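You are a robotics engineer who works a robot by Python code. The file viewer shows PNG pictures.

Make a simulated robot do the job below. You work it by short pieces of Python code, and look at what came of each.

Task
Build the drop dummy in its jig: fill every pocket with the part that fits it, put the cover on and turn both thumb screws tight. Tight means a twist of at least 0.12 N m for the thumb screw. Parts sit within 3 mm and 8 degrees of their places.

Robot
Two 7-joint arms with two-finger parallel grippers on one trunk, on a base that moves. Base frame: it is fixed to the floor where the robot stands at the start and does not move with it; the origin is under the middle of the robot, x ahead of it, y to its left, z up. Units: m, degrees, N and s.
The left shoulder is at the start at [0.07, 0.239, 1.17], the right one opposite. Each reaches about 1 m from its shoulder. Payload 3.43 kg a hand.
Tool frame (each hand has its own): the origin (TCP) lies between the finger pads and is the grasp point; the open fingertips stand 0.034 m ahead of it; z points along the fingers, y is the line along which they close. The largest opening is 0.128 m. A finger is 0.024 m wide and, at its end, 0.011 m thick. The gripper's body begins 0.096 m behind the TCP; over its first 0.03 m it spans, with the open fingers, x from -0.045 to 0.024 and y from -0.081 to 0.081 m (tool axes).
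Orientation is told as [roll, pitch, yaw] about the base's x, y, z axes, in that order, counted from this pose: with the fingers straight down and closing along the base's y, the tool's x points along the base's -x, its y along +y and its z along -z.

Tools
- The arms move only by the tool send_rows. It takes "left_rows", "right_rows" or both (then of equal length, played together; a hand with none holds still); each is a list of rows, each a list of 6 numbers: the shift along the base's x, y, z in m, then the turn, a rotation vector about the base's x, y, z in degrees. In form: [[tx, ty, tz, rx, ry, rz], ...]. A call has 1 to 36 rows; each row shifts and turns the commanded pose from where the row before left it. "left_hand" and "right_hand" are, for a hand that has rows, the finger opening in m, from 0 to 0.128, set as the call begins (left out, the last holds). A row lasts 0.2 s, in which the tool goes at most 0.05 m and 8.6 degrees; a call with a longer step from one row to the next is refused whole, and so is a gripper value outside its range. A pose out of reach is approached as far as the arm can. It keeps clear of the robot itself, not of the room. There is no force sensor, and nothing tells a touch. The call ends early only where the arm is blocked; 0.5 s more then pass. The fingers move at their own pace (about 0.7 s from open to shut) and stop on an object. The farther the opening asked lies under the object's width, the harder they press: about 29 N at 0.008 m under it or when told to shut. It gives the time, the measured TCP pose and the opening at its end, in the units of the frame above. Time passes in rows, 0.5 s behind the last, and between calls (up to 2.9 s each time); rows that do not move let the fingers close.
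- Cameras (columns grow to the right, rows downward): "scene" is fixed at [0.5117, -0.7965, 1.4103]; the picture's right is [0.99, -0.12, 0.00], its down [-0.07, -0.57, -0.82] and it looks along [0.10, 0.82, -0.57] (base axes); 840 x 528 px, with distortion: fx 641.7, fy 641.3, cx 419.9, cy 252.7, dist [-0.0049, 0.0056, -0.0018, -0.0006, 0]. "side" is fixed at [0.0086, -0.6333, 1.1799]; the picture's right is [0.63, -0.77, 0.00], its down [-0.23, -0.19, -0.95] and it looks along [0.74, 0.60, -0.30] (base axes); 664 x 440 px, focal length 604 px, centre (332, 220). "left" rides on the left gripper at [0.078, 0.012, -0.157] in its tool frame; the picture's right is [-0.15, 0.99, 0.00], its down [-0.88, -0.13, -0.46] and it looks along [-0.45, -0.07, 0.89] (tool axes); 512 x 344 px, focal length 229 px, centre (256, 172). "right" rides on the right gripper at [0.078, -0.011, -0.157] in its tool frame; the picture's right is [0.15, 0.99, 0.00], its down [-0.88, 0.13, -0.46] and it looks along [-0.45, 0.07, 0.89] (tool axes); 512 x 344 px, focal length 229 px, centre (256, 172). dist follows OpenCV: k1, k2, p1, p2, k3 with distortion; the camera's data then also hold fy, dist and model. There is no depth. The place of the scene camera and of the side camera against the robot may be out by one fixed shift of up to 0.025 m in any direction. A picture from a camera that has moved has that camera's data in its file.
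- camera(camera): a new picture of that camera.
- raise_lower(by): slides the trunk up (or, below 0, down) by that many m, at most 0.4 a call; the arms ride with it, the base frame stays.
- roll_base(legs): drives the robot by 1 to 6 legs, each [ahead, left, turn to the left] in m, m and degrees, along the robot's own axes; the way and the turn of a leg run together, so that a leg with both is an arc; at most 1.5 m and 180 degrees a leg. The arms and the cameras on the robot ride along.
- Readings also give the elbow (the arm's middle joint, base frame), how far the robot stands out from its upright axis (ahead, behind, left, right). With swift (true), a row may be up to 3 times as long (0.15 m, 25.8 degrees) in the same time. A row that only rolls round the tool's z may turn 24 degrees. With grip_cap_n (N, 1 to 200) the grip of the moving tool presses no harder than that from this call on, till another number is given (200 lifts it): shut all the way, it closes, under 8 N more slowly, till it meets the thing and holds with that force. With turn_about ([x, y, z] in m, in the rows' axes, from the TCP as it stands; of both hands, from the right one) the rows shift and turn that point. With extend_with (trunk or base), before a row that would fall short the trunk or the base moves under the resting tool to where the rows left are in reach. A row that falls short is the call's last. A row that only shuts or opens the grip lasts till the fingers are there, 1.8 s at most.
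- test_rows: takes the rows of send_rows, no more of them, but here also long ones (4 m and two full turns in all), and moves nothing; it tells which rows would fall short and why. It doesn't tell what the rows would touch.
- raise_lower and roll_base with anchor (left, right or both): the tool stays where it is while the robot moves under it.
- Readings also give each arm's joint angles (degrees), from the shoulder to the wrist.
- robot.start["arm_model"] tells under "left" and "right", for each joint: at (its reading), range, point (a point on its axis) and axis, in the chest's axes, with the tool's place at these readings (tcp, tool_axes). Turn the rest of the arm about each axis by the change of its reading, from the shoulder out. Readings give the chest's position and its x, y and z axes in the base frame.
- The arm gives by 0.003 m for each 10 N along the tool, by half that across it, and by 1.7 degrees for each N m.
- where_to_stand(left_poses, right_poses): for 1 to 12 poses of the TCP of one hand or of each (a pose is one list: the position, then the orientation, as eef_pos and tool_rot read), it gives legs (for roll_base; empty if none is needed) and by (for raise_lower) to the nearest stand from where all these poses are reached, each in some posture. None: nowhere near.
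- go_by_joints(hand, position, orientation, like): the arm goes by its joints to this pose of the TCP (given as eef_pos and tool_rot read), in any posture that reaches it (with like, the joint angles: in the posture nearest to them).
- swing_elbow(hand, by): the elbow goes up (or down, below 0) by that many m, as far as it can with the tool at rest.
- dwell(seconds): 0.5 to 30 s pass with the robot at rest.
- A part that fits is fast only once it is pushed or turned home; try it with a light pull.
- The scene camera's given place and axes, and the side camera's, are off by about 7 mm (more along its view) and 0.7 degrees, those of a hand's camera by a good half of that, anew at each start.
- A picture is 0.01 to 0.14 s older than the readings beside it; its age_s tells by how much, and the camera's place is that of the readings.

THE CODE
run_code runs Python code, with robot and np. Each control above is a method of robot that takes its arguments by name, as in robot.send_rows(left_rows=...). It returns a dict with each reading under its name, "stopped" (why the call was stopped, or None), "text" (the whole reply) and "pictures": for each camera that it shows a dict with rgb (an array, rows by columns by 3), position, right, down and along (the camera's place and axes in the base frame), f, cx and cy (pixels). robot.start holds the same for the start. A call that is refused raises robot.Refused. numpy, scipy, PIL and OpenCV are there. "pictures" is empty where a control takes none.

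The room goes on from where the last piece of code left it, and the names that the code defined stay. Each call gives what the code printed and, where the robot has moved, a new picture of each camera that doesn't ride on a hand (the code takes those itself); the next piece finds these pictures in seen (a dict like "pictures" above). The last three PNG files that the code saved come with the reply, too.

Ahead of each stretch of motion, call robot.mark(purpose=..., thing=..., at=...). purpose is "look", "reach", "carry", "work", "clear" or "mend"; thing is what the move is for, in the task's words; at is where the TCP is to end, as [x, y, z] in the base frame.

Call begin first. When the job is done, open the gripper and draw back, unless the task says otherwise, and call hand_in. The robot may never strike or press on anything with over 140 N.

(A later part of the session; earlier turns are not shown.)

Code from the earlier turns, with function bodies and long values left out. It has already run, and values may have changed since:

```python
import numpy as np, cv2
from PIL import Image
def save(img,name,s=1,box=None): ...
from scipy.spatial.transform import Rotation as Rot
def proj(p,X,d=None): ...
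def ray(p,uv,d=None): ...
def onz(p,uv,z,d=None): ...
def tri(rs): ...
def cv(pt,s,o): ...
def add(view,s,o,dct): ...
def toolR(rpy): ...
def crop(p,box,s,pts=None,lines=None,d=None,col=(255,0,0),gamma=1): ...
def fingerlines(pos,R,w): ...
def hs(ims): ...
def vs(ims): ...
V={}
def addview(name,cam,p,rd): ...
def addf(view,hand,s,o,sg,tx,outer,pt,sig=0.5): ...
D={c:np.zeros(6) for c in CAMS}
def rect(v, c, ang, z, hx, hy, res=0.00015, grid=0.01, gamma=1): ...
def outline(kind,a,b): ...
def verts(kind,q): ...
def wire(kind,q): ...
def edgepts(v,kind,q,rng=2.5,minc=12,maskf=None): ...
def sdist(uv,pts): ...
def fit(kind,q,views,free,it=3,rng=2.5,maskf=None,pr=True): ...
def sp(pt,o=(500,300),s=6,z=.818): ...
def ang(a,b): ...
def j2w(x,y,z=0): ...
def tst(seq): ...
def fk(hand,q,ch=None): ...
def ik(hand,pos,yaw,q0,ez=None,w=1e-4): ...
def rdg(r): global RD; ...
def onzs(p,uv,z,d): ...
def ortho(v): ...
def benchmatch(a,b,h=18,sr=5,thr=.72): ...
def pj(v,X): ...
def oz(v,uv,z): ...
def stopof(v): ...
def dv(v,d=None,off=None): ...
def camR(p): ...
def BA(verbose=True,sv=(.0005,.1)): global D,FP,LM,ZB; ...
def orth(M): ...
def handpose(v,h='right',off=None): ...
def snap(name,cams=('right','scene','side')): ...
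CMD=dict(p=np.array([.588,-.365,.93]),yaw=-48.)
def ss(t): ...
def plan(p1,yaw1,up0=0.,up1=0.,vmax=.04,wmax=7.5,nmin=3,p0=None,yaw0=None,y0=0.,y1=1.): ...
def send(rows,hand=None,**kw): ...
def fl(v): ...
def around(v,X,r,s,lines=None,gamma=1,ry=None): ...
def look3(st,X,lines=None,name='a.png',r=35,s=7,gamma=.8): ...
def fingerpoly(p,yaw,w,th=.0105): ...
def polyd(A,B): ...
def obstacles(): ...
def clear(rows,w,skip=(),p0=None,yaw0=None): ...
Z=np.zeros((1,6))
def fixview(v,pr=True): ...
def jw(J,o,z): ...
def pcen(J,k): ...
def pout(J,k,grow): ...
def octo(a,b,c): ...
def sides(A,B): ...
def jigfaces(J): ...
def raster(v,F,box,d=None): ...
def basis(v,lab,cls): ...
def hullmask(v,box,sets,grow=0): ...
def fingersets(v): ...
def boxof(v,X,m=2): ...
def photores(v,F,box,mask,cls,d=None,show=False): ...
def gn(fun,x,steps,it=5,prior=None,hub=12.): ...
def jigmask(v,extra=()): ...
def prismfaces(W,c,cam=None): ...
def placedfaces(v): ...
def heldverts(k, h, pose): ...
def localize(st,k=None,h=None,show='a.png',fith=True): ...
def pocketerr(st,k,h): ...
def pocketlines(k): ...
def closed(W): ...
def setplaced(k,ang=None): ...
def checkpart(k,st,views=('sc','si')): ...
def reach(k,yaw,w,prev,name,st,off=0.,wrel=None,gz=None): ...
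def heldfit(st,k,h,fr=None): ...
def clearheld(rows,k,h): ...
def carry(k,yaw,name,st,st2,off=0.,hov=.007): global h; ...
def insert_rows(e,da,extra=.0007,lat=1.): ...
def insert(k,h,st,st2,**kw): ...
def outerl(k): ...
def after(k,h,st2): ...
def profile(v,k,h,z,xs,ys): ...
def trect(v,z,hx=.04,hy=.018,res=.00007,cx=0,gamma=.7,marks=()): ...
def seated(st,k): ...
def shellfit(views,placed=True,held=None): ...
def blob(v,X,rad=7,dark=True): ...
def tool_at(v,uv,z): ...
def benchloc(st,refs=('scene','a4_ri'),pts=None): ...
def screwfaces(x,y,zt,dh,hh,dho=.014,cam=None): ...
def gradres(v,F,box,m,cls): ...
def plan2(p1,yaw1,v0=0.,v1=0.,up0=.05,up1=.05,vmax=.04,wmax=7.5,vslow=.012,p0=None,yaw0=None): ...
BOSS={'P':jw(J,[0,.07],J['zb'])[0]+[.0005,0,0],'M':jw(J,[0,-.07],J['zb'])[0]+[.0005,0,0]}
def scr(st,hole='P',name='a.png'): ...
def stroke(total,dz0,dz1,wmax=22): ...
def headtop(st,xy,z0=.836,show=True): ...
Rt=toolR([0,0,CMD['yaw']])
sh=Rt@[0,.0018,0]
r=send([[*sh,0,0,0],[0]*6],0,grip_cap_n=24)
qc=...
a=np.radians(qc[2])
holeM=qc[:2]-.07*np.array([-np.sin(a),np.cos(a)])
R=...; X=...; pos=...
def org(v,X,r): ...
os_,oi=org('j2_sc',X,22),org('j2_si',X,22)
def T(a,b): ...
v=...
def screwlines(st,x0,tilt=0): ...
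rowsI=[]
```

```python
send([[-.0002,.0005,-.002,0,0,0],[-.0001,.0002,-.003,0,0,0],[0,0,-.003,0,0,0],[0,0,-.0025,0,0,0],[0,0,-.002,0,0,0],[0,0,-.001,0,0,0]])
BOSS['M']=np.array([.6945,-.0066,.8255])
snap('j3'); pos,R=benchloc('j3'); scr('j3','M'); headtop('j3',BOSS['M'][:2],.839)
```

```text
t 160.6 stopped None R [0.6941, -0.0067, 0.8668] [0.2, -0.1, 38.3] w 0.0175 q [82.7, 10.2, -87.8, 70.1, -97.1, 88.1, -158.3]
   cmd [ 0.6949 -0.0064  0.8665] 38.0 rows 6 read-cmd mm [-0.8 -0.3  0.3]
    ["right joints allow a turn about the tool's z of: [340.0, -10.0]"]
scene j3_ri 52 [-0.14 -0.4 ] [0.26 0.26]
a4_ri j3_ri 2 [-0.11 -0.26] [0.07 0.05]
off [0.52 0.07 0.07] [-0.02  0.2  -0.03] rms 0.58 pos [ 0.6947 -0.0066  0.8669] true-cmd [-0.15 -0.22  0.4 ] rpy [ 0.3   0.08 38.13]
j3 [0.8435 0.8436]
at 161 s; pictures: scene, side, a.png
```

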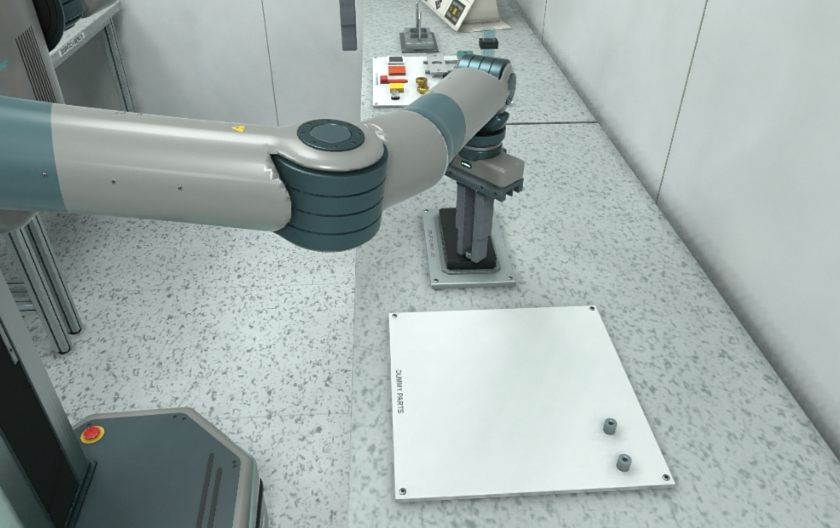

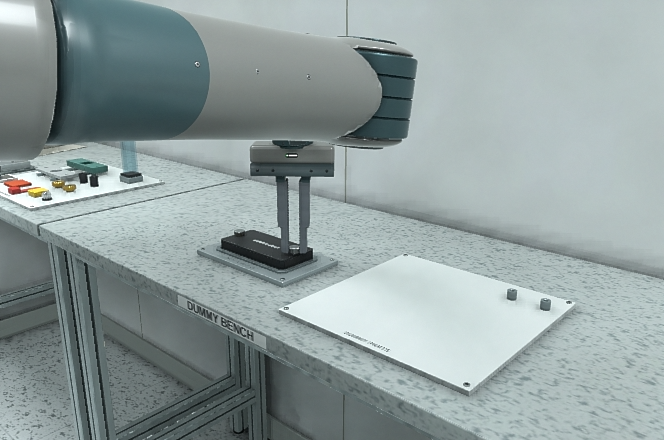

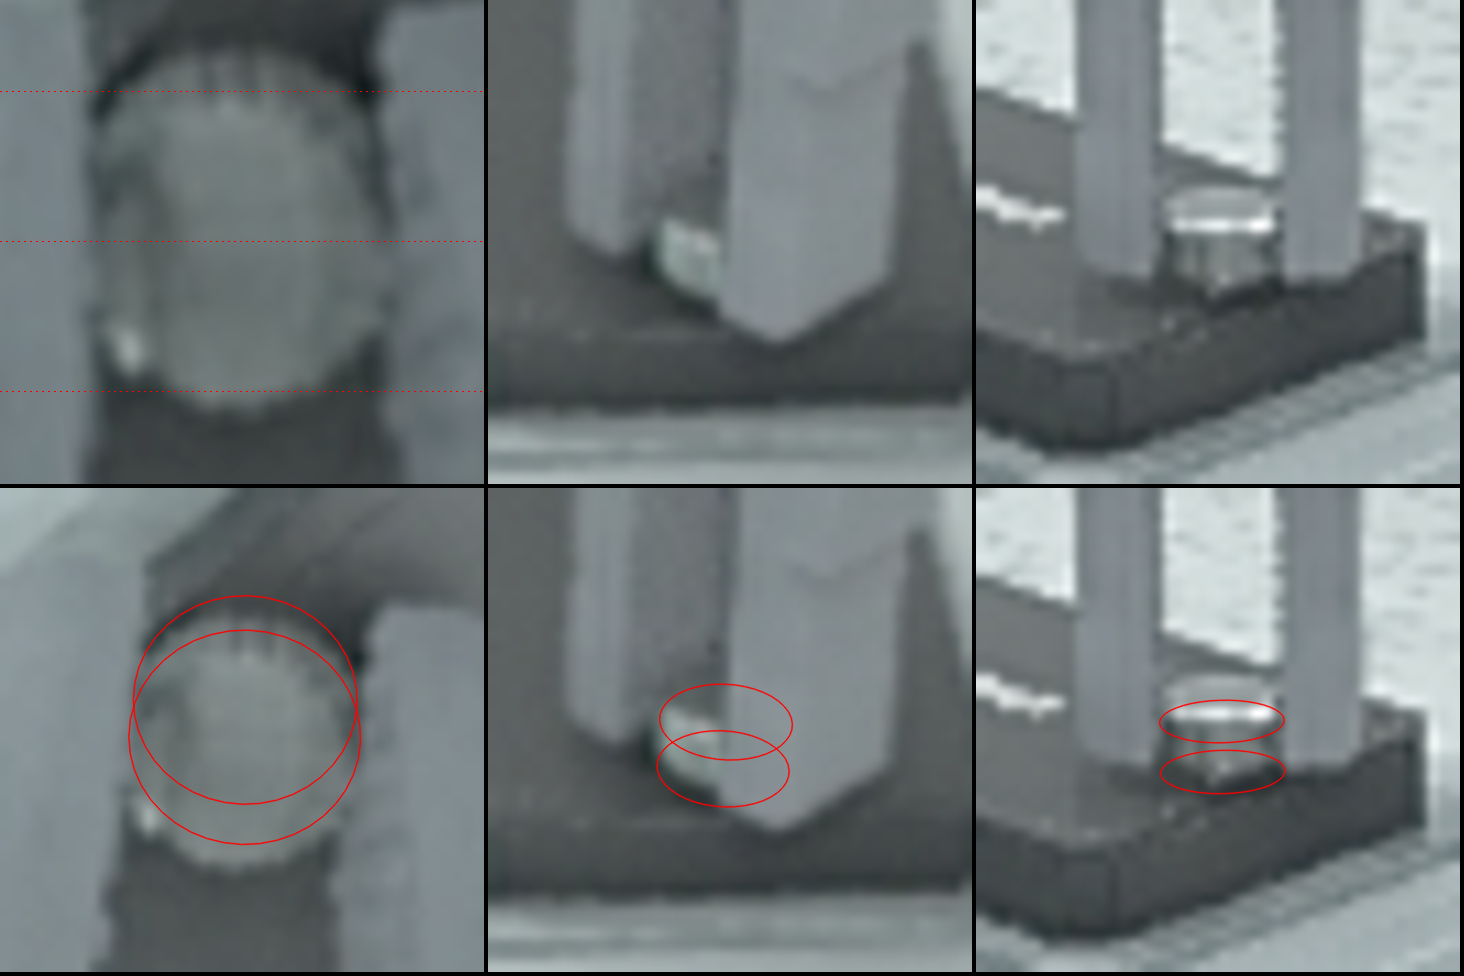

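```python
robot.mark(purpose='work',thing='second thumb screw',at=[.6945,-.0066,.864])
send(stroke(-332,-.0013,-.0005))
snap('j4'); pos,R=benchloc('j4',refs=('scene',))
send(np.r_[Z,stroke(332,.001,0,23.5)],.027)
snap('j5'); pos,R=benchloc('j5',refs=('scene',)); scr('j5','M',name='b.png')
if np.linalg.norm(pos[:2]-BOSS['M'][:2])<.0016:
    send(np.r_[Z,stroke(-332,-.0003,-.0008)],0,grip_cap_n=24)
    snap('j6'); pos,R=benchloc('j6',refs=('scene',)); scr('j6','M')
Image.fromarray(vs([hs([around(st+'_'+c,[*BOSS['M'][:2],.833],10,16,None,.8) for st in('j3','j4','j5','j6') if st+'_sc' in V]) for c in('sc','si')])).save('c.png')
```

```text
t 164.8 stopped None R [0.6951, -0.0057, 0.8666] [0.0, 0.2, 66.6] w 0.0175 q [68.8, 6.4, -61.9, 69.9, -119.6, 104.8, 167.7]
   cmd [ 0.6949 -0.0064  0.8647] -294.0 rows 18 read-cmd mm [0.2 0.7 1.9]
    ["right joints allow a turn about the tool's z of: [10.0, -340.0]"]
scene j4_ri 52 [0.7  0.99] [0.37 0.1 ]
off [-0.32 -0.82 -0.41] [-0.01  0.09  0.01] rms 0.42 pos [ 0.6948 -0.0064  0.866 ] true-cmd [-0.05 -0.04  1.32] rpy [ 0.12  0.2  66.52]
t 169.1 stopped None R [0.6953, -0.0055, 0.8671] [0.1, 0.1, 38.4] w 0.0265 q [82.8, 10.1, -88.0, 70.1, -97.0, 88.2, -158.5]
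   cmd [ 0.6949 -0.0064  0.8657] 38.0 rows 18 read-cmd mm [0.4 0.9 1.4]
    ["right joints allow a turn about the tool's z of: [340.0, -10.0]"]
scene j5_ri 52 [0.01 0.81] [0.58 0.27]
off [-0.17 -0.86 -0.39] [ 0.02  0.07 -0.15] rms 0.57 pos [ 0.6951 -0.0063  0.8665] true-cmd [0.21 0.08 0.83] rpy [ 0.14  0.14 38.28]
t 173.9 stopped None R [0.6953, -0.0064, 0.8659] [-0.1, -0.2, 66.0] w 0.0176 q [68.9, 6.7, -62.3, 70.3, -119.4, 104.3, 168.6]
   cmd [ 0.6949 -0.0064  0.8646] -294.0 rows 19 read-cmd mm [ 0.4 -0.   1.3]
    ["right joints allow a turn about the tool's z of: [10.0, -340.0]"]
scene j6_ri 52 [0.69 0.23] [0.32 0.2 ]
off [-0.39 -0.07 -0.42] [-0.02  0.06  0.06] rms 0.4 pos [ 0.6948 -0.0063  0.8652] true-cmd [-0.09  0.12  0.64] rpy [-0.08 -0.11 66.03]
at 174 s; pictures: scene, side, b.png, a.png, c.png
```

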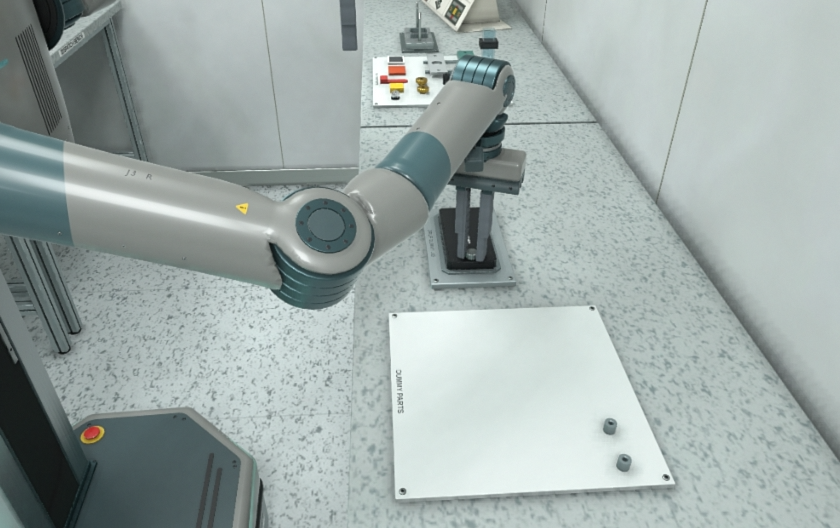

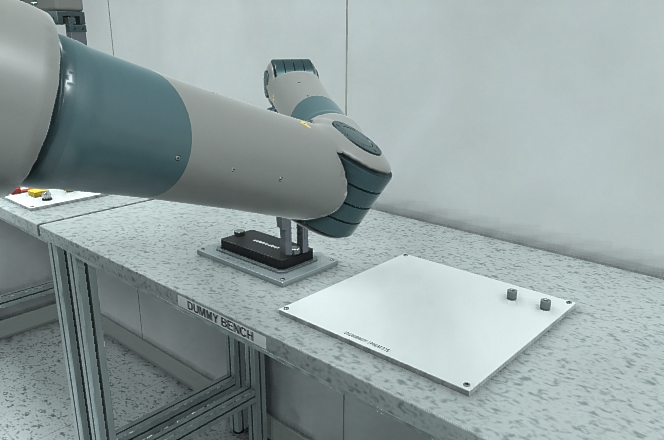

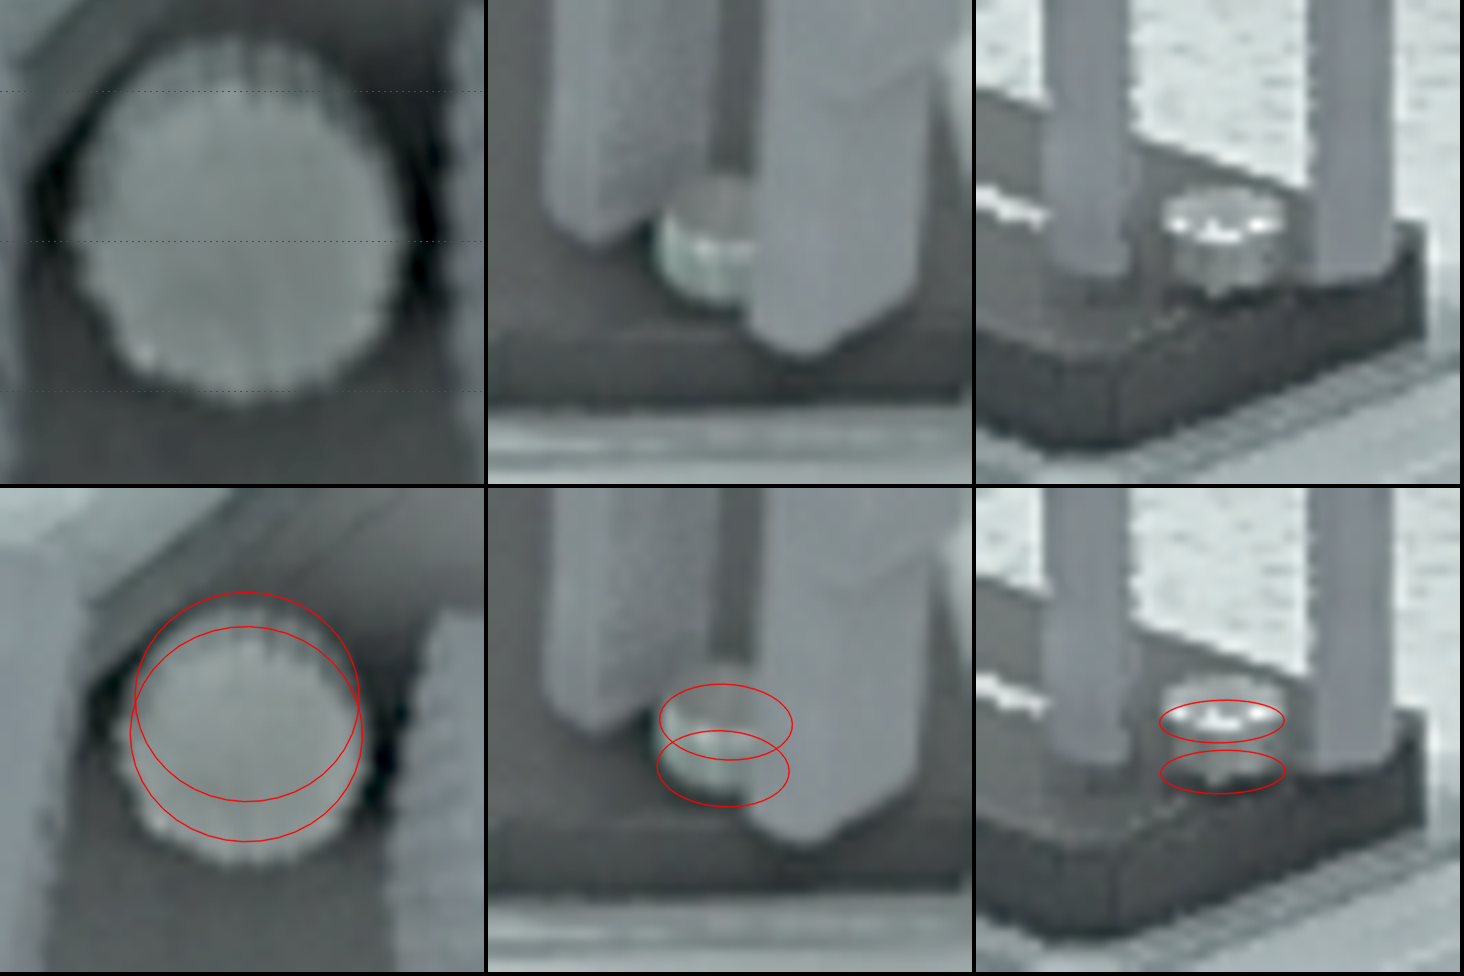

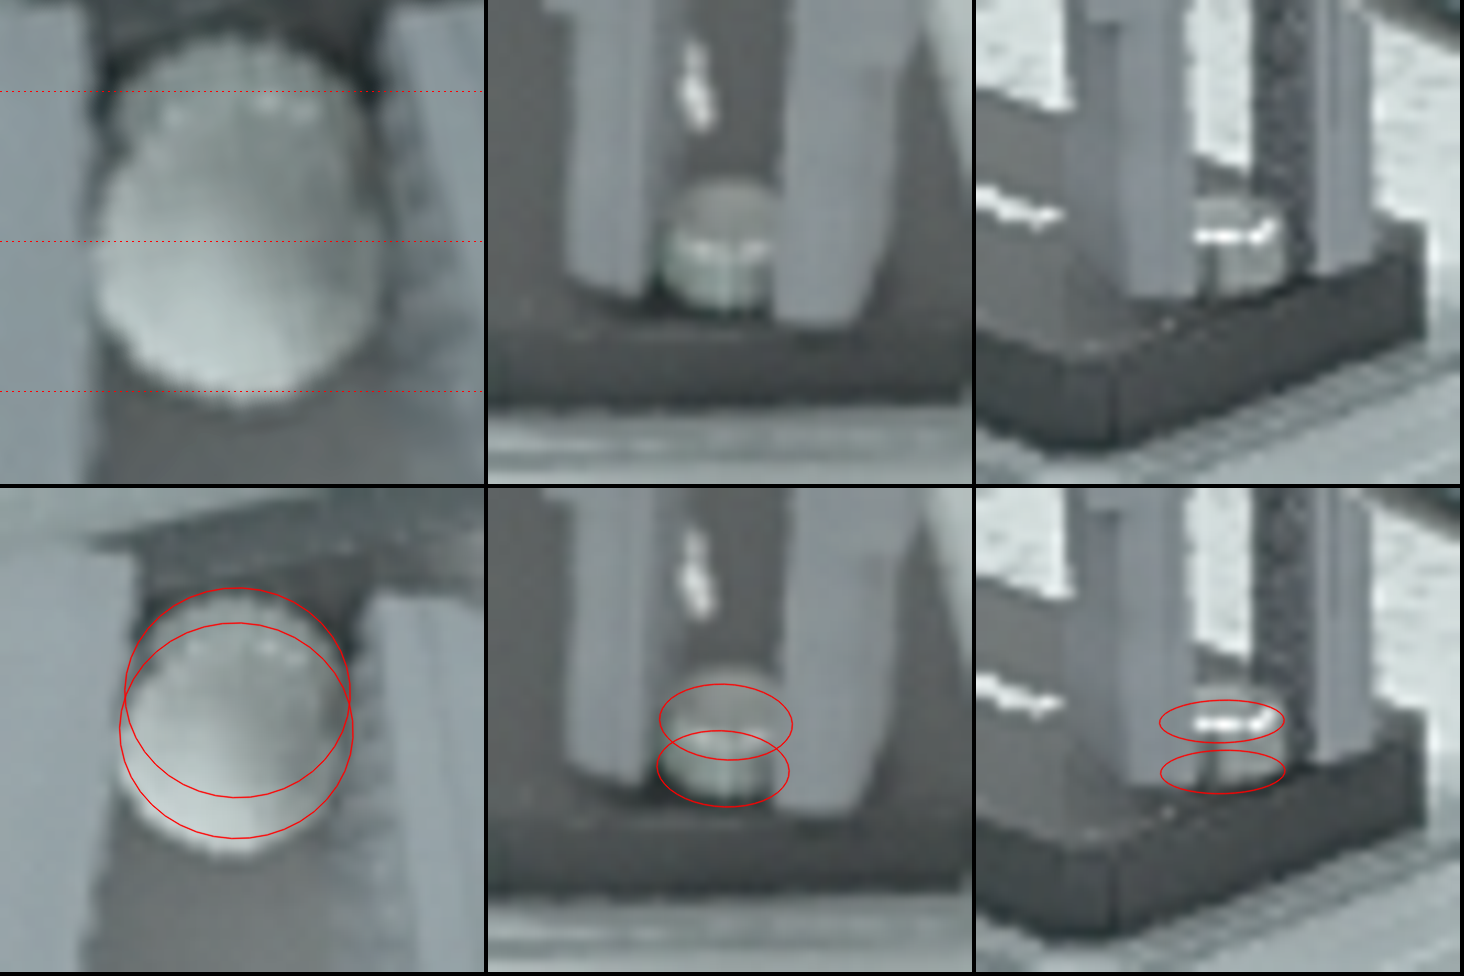

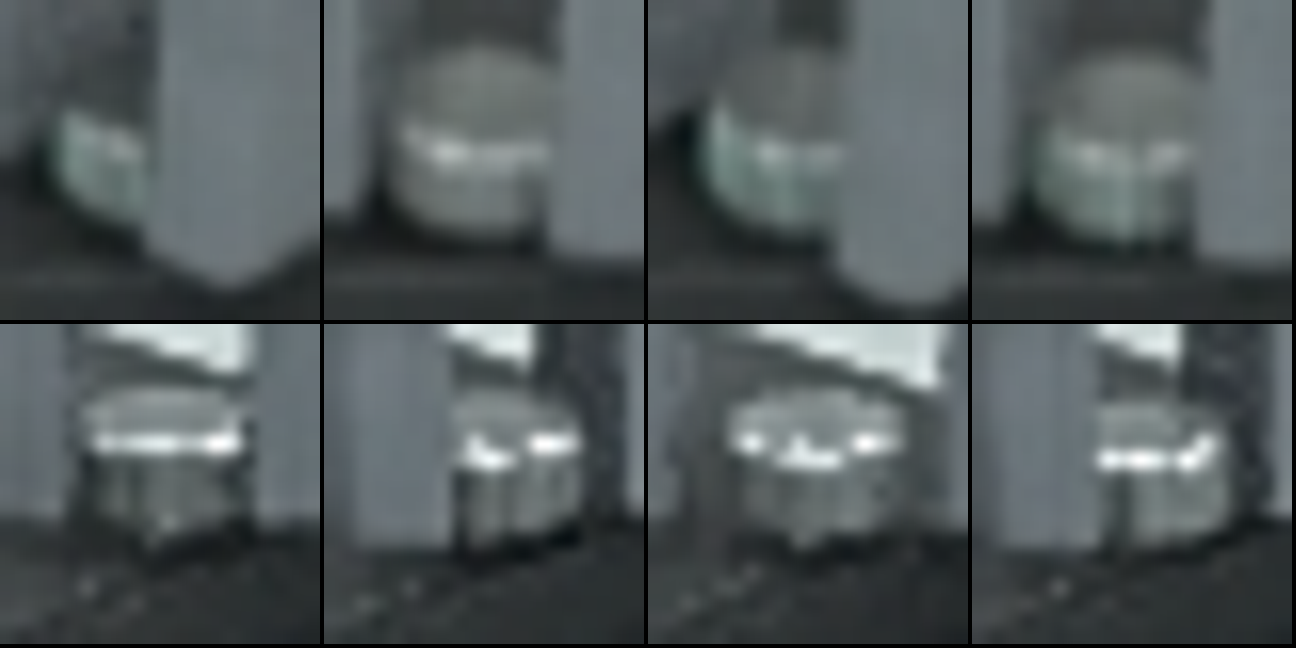

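```python
robot.mark(purpose='work',thing='second thumb screw',at=[.6945,-.0066,.864])
n=7
for tot in(332,330):
    send(np.r_[Z,stroke(tot,.0005,0,23.5)],.027)
    snap(f'j{n}'); pos,R=benchloc(f'j{n}',refs=('scene',)); n+=1
    if np.linalg.norm(pos[:2]-BOSS['M'][:2])>.0016: print('off centre'); break
    send(np.r_[Z,stroke(-330,-.0003,-.0007)],0,grip_cap_n=24)
    snap(f'j{n}'); pos,R=benchloc(f'j{n}',refs=('scene',)); n+=1
scr(f'j{n-1}','M')
Image.fromarray(vs([hs([around(f'j{i}_'+c,[*BOSS['M'][:2],.833],10,15,None,.8) for i in range(6,n)]) for c in('sc','si')])).save('c.png')
```

```text
t 178.3 stopped None R [0.695, -0.0057, 0.8645] [-0.1, 0.2, 38.1] w 0.0265 q [82.2, 10.0, -88.1, 69.7, -97.6, 87.9, -158.5]
   cmd [ 0.6949 -0.0064  0.8651] 38.0 rows 18 read-cmd mm [ 0.1  0.7 -0.6]
    ["right joints allow a turn about the tool's z of: [340.0, -10.0]"]
scene j7_ri 49 [-0.61  0.71] [0.2 0.2]
off [ 0.62 -0.86 -0.06] [ 0.01  0.04 -0.05] rms 0.81 pos [ 0.6961 -0.0067  0.8643] true-cmd [ 1.24 -0.27 -0.8 ] rpy [-0.04  0.22 38.13]
off centre
at 178 s; pictures: scene, side, a.png, c.png
```

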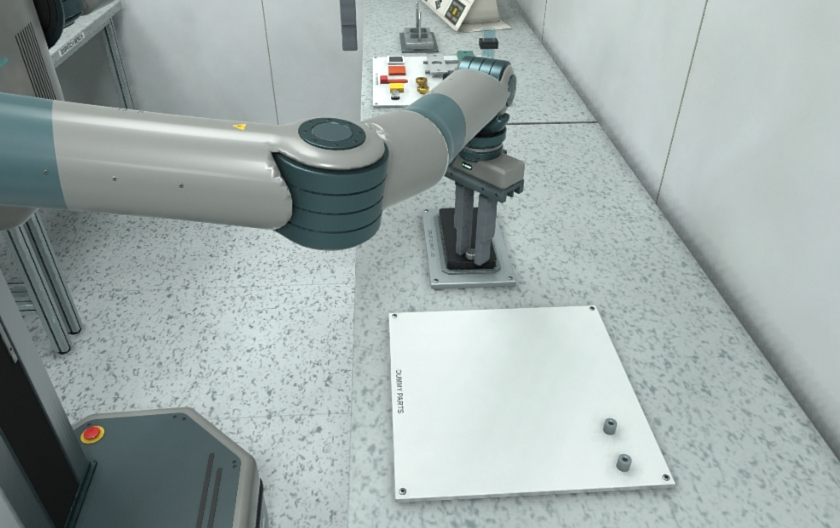

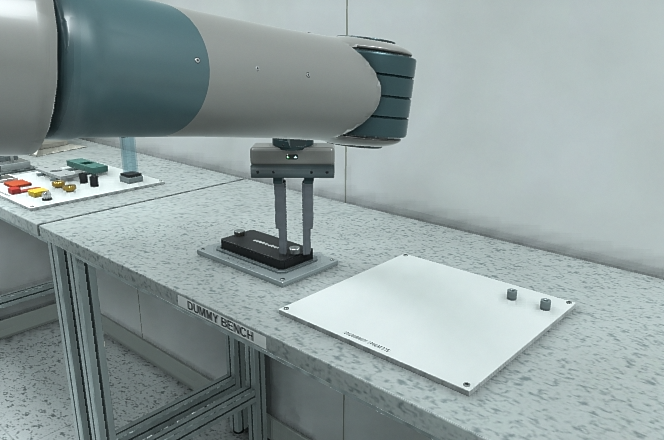

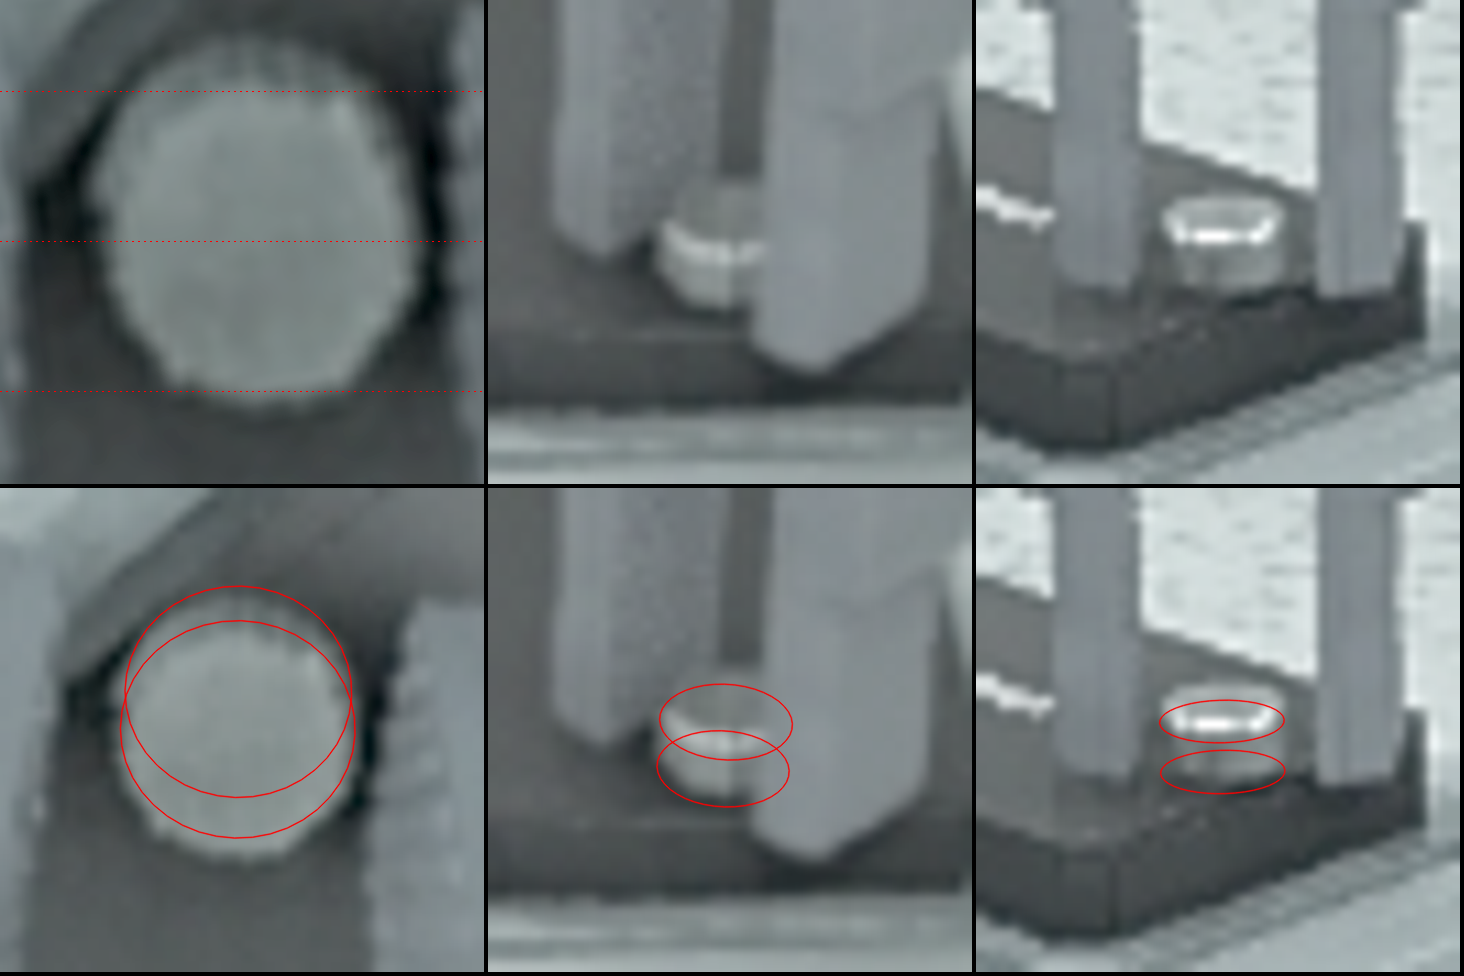

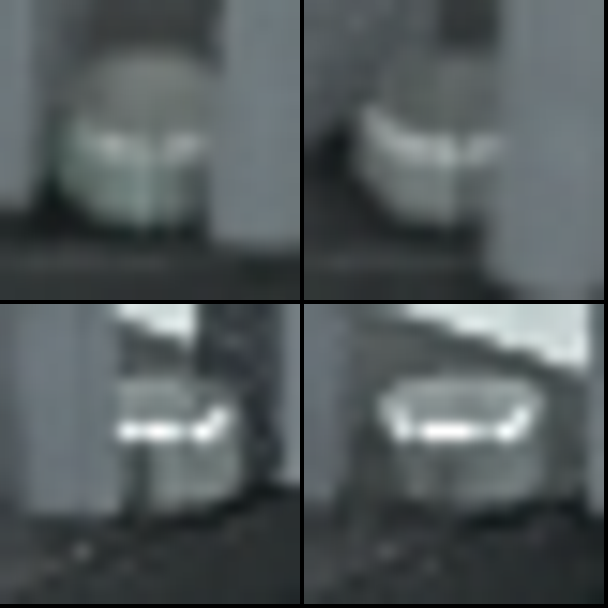

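```python
send(np.r_[[[-.0006,.0002,.0005,0,0,0]],Z,Z,stroke(-330,-.0003,-.0007)],0,grip_cap_n=24)
snap('j8'); pos,R=benchloc('j8',refs=('scene',))
send(np.r_[Z,stroke(330,.0005,0,23.5)],.027)
snap('j9'); pos,R=benchloc('j9',refs=('scene',)); n=10
if np.linalg.norm(pos[:2]-[.6948,-.0064])<.0015:
    send(np.r_[Z,stroke(-330,-.0003,-.0006)],0,grip_cap_n=24)
    snap('j10'); pos,R=benchloc('j10',refs=('scene',)); n=11
scr(f'j{n-1}','M')
Image.fromarray(vs([hs([around(f'j{i}_'+c,[*BOSS['M'][:2],.833],10,15,None,.8) for i in range(6,n)]) for c in('sc','si')])).save('c.png')
```

```text
t 183.0 stopped None R [0.6954, -0.0056, 0.8654] [-0.2, 0.0, 68.1] w 0.0175 q [69.2, 6.8, -63.0, 70.3, -118.8, 103.9, 166.8]
   cmd [ 0.6943 -0.0062  0.8646] -292.0 rows 20 read-cmd mm [1.1 0.6 0.8]
    ["right joints allow a turn about the tool's z of: [10.0, -340.0]"]
scene j8_ri 51 [0.69 0.56] [0.55 0.38]
off [-0.36 -0.26 -0.83] [-0.01  0.04  0.09] rms 0.34 pos [ 0.6949 -0.0058  0.8642] true-cmd [ 0.6   0.4  -0.36] rpy [-5.000e-02 -2.000e-02  6.811e+01]
t 187.4 stopped None R [0.695, -0.0075, 0.866] [0.0, 0.1, 38.2] w 0.0267 q [82.2, 10.2, -88.0, 70.2, -97.5, 87.8, -158.2]
   cmd [ 0.6943 -0.0062  0.8651] 38.0 rows 18 read-cmd mm [ 0.7 -1.3  0.9]
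    ["right joints allow a turn about the tool's z of: [340.0, -10.0]"]
scene j9_ri 49 [-0.09 -0.72] [0.53 0.25]
off [-0.12  0.6  -0.45] [ 0.06  0.04 -0.14] rms 0.55 pos [ 0.6948 -0.0064  0.8653] true-cmd [ 0.46 -0.19  0.21] rpy [ 0.12  0.05 38.05]
t 191.7 stopped None R [0.6947, -0.0061, 0.8641] [-0.1, 0.0, 68.0] w 0.0179 q [69.5, 7.0, -63.7, 70.3, -118.1, 103.6, 167.1]
   cmd [ 0.6943 -0.0062  0.8642] -292.0 rows 18 read-cmd mm [ 0.4  0.1 -0.1]
    ["right joints allow a turn about the tool's z of: [10.0, -340.0]"]
scene j10_ri 51 [0.31 0.19] [0.27 0.15]
off [-0.15 -0.4   0.46] [-0.02  0.09  0.04] rms 0.32 pos [ 0.6943 -0.0063  0.8645] true-cmd [ 0.02 -0.12  0.3 ] rpy [3.0e-02 5.0e-02 6.8e+01]
at 192 s; pictures: scene, side, a.png, c.png
```

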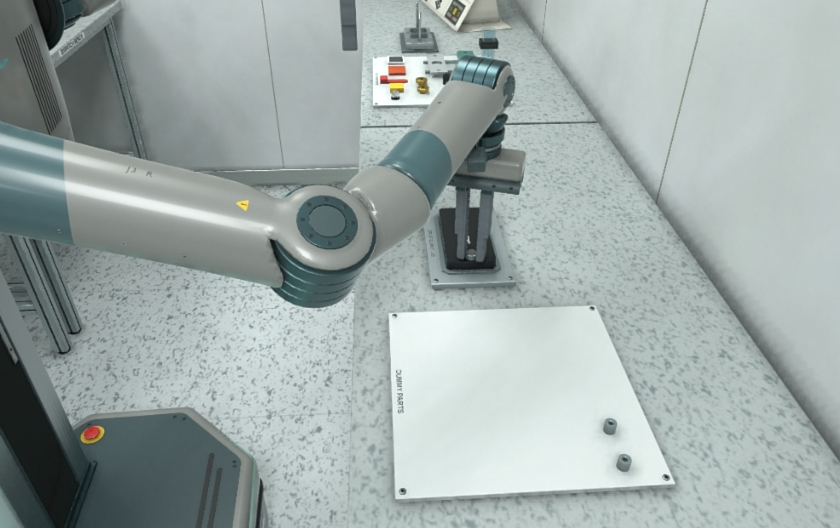

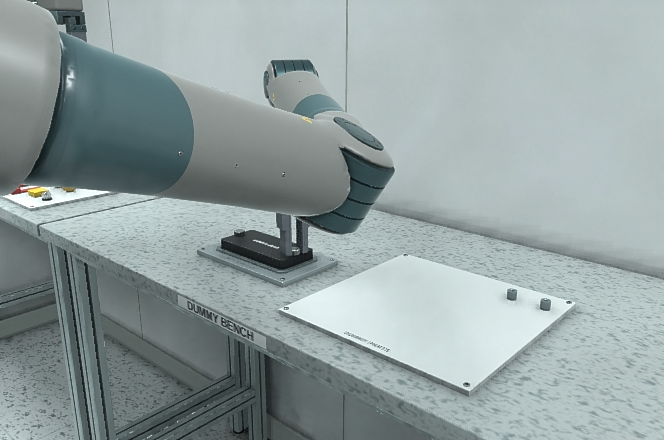

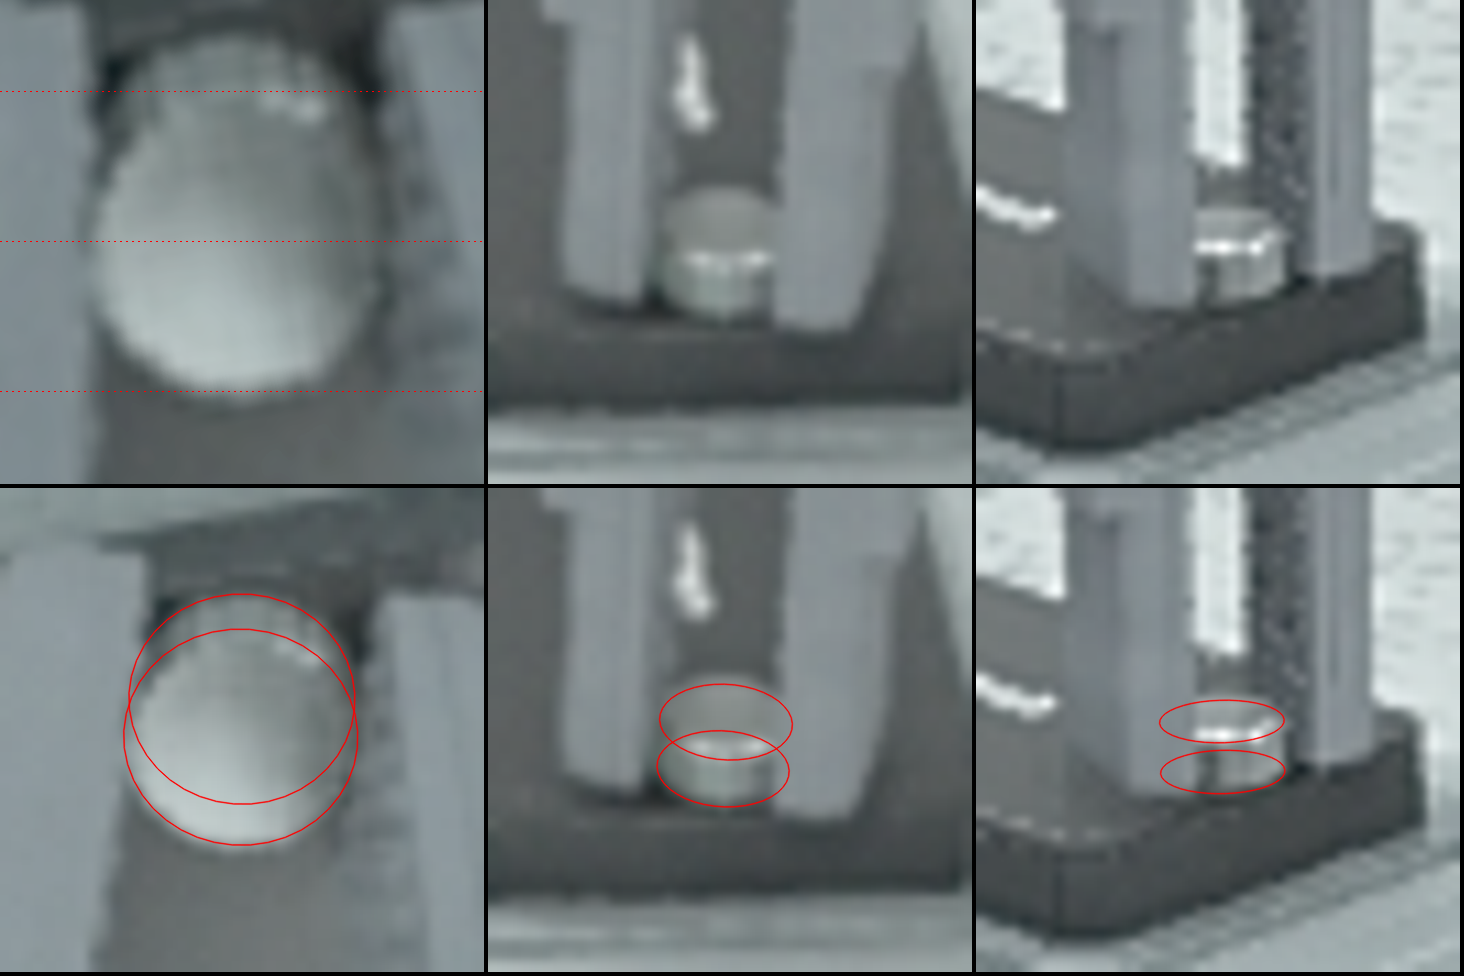

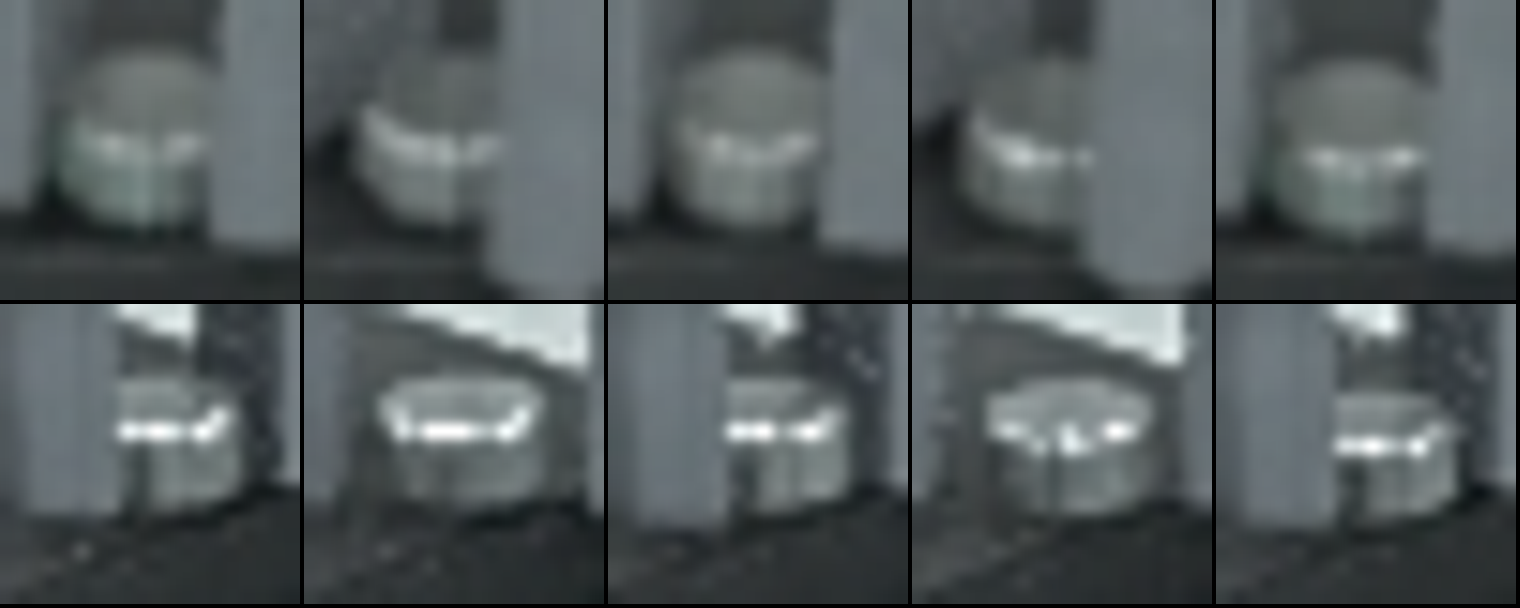

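```python
send(np.r_[Z,stroke(328,.0003,0,23.5)],.027)
snap('j11'); pos,R=benchloc('j11',refs=('scene',)); n=12
if np.linalg.norm(pos[:2]-[.6946,-.0064])<.0016:
    send(np.r_[Z,stroke(-164,-.0002,-.0003)],0,grip_cap_n=24)
    snap('j12'); pos,R=benchloc('j12',refs=('scene',)); n=13
scr(f'j{n-1}','M')
Image.fromarray(vs([hs([around(f'j{i}_'+c,[*BOSS['M'][:2],.833],10,15,None,.8) for i in range(9,n)]) for c in('sc','si')])).save('c.png')
```

```text
t 195.9 stopped None R [0.6953, -0.006, 0.8651] [0.2, 0.2, 36.0] w 0.0268 q [82.1, 10.0, -88.0, 69.8, -97.5, 87.8, -156.3]
   cmd [ 0.6943 -0.0062  0.8645] 36.0 rows 17 read-cmd mm [1.  0.2 0.6]
    ["right joints allow a turn about the tool's z of: [340.0, -10.0]"]
scene j11_ri 50 [-0.11  0.97] [0.51 0.37]
off [-0.34 -0.68 -0.3 ] [-0.05  0.04 -0.17] rms 0.6 pos [ 0.695  -0.0063  0.8648] true-cmd [ 0.71 -0.13  0.28] rpy [ 0.19  0.21 35.83]
t 199.0 stopped None R [0.6949, -0.0054, 0.8649] [0.0, -0.1, -127.5] w 0.0174 q [77.6, 9.6, -79.2, 70.2, -104.6, 93.8, 6.4]
   cmd [ 0.6943 -0.0062  0.864 ] -128.0 rows 11 read-cmd mm [0.6 0.8 0.9]
    ["right joints allow a turn about the tool's z of: [180.0, -180.0]"]
scene j12_ri 35 [0.86 1.22] [0.09 0.2 ]
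off [-0.84 -1.25 -0.21] [-0.    0.01  0.06] rms 0.45 pos [ 0.6939 -0.0067  0.8645] true-cmd [-0.4  -0.52  0.47] rpy [ 2.0000e-02 -1.7000e-01 -1.2745e+02]
at 199 s; pictures: scene, side, a.png, c.png
```

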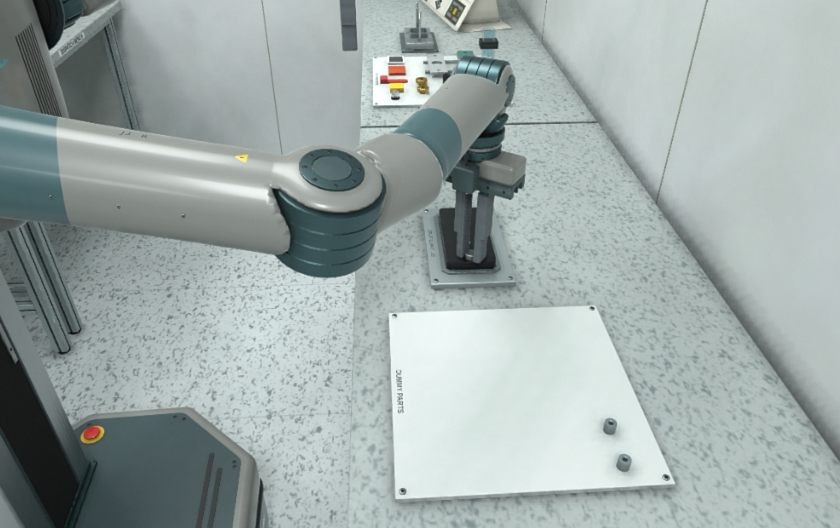

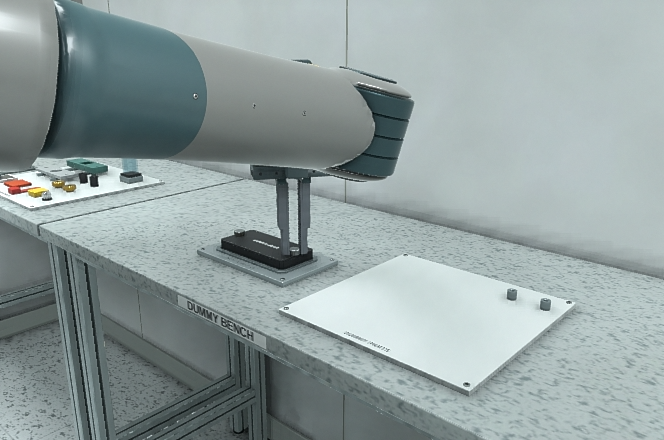

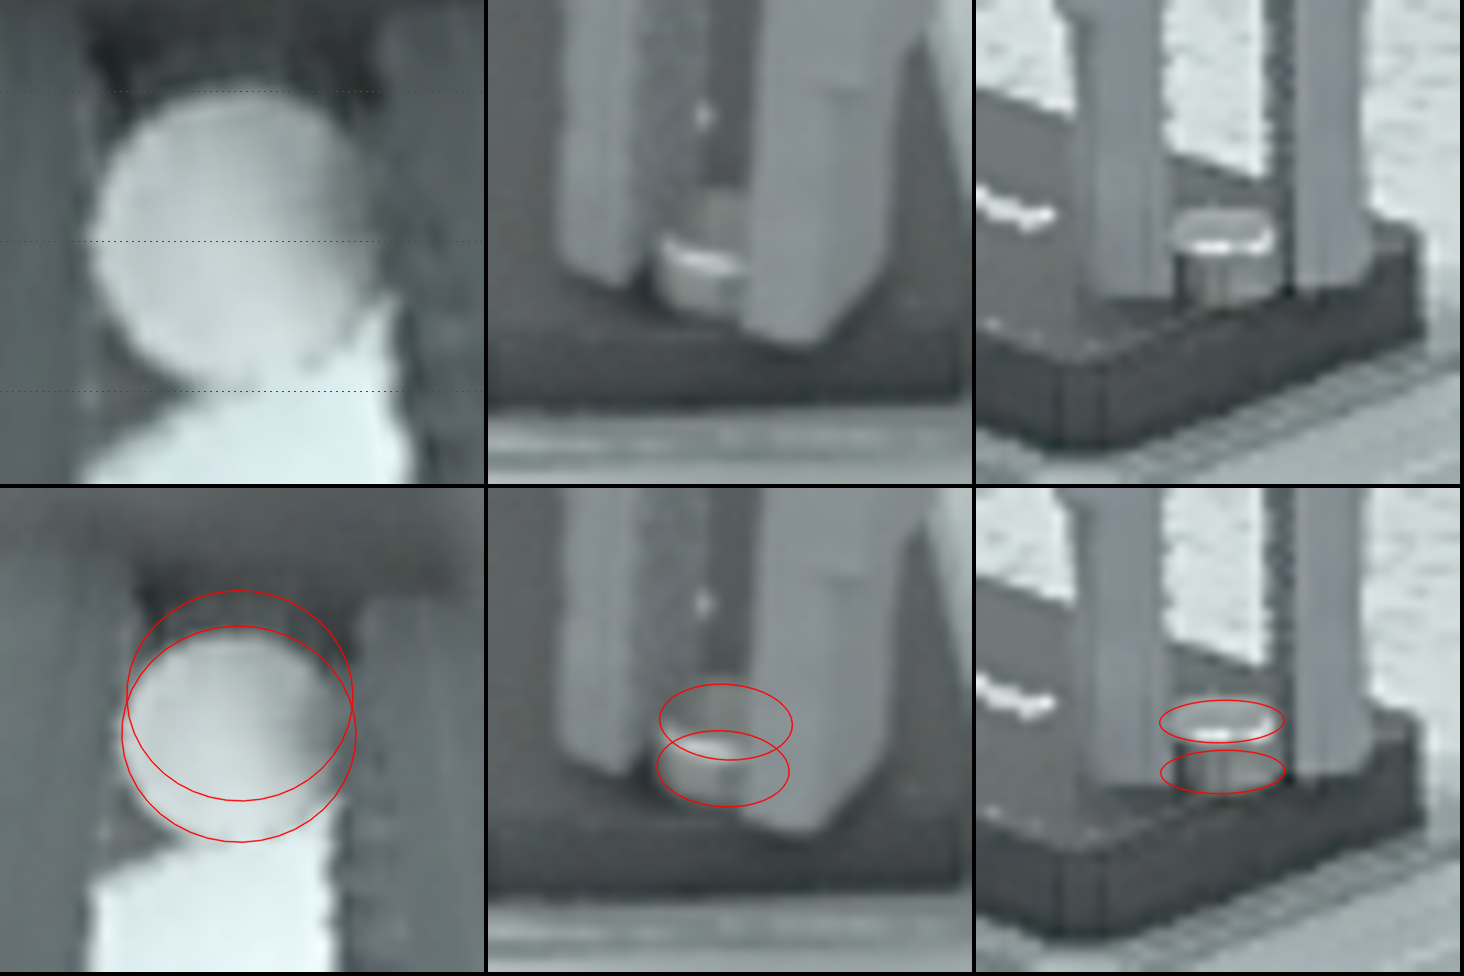

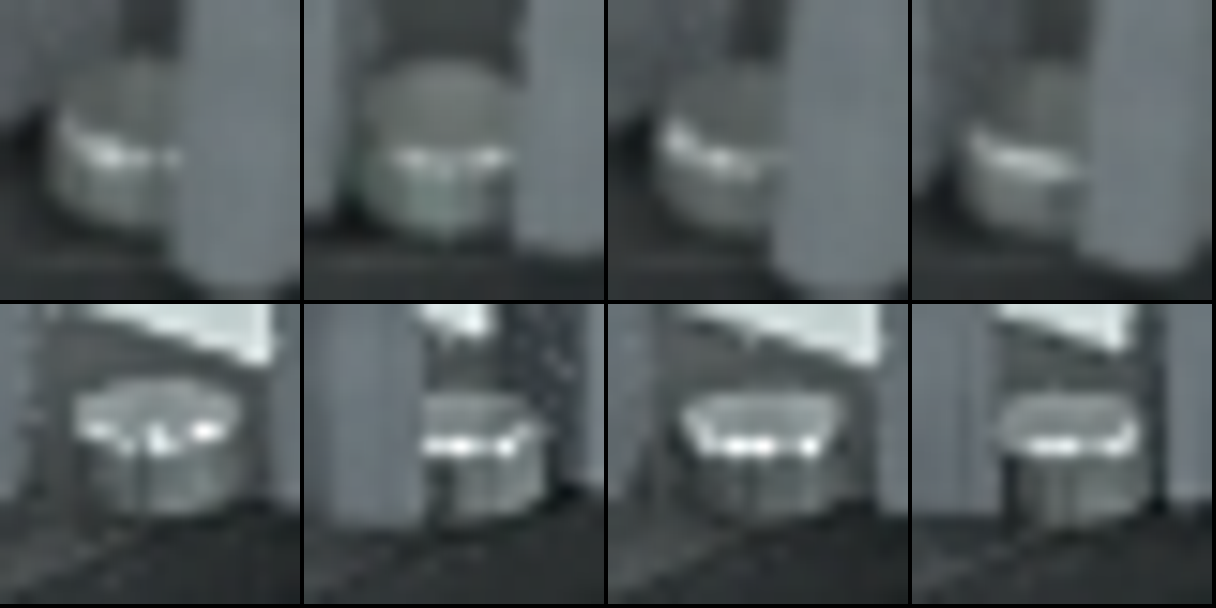

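```python
send([[0,0,0,0,0,-6],[0,0,0,0,0,-13],[0,0,0,0,0,-13],[0,0,0,0,0,-5]])
snap('j13'); pos,R=benchloc('j13',refs=('scene',)); scr('j13','M')
Image.fromarray(vs([hs([around(f'j{i}_'+c,[*BOSS['M'][:2],.833],10,20,None,.8) for i in (11,12,13)]) for c in('sc','si')])).save('c.png')
Image.fromarray(hs([rect(f'j{i}_ri',[.6941,-.0066],0,.8365,.014,.014,res=.00005,grid=0,gamma=.8) for i in(12,13)])).save('b.png')
```

```text
t 200.4 stopped None R [0.6943, -0.0056, 0.8656] [0.1, -0.1, -164.5] w 0.0179 q [76.3, 9.3, -76.9, 70.0, -106.6, 95.3, 43.0]
   cmd [ 0.6943 -0.0062  0.864 ] -165.0 rows 4 read-cmd mm [0.  0.6 1.6]
    ["right joints allow a turn about the tool's z of: [140.0, -210.0]"]
scene j13_ri 17 [-1.32  1.31] [0.43 0.37]
off [ 0.33 -0.69 -0.8 ] [-0.13 -0.05 -0.02] rms 0.54 pos [ 0.6945 -0.0062  0.8645] true-cmd [0.25 0.03 0.5 ] rpy [ 2.4000e-01 -1.6000e-01 -1.6461e+02]
at 200 s; pictures: scene, side, a.png, c.png, b.png
```

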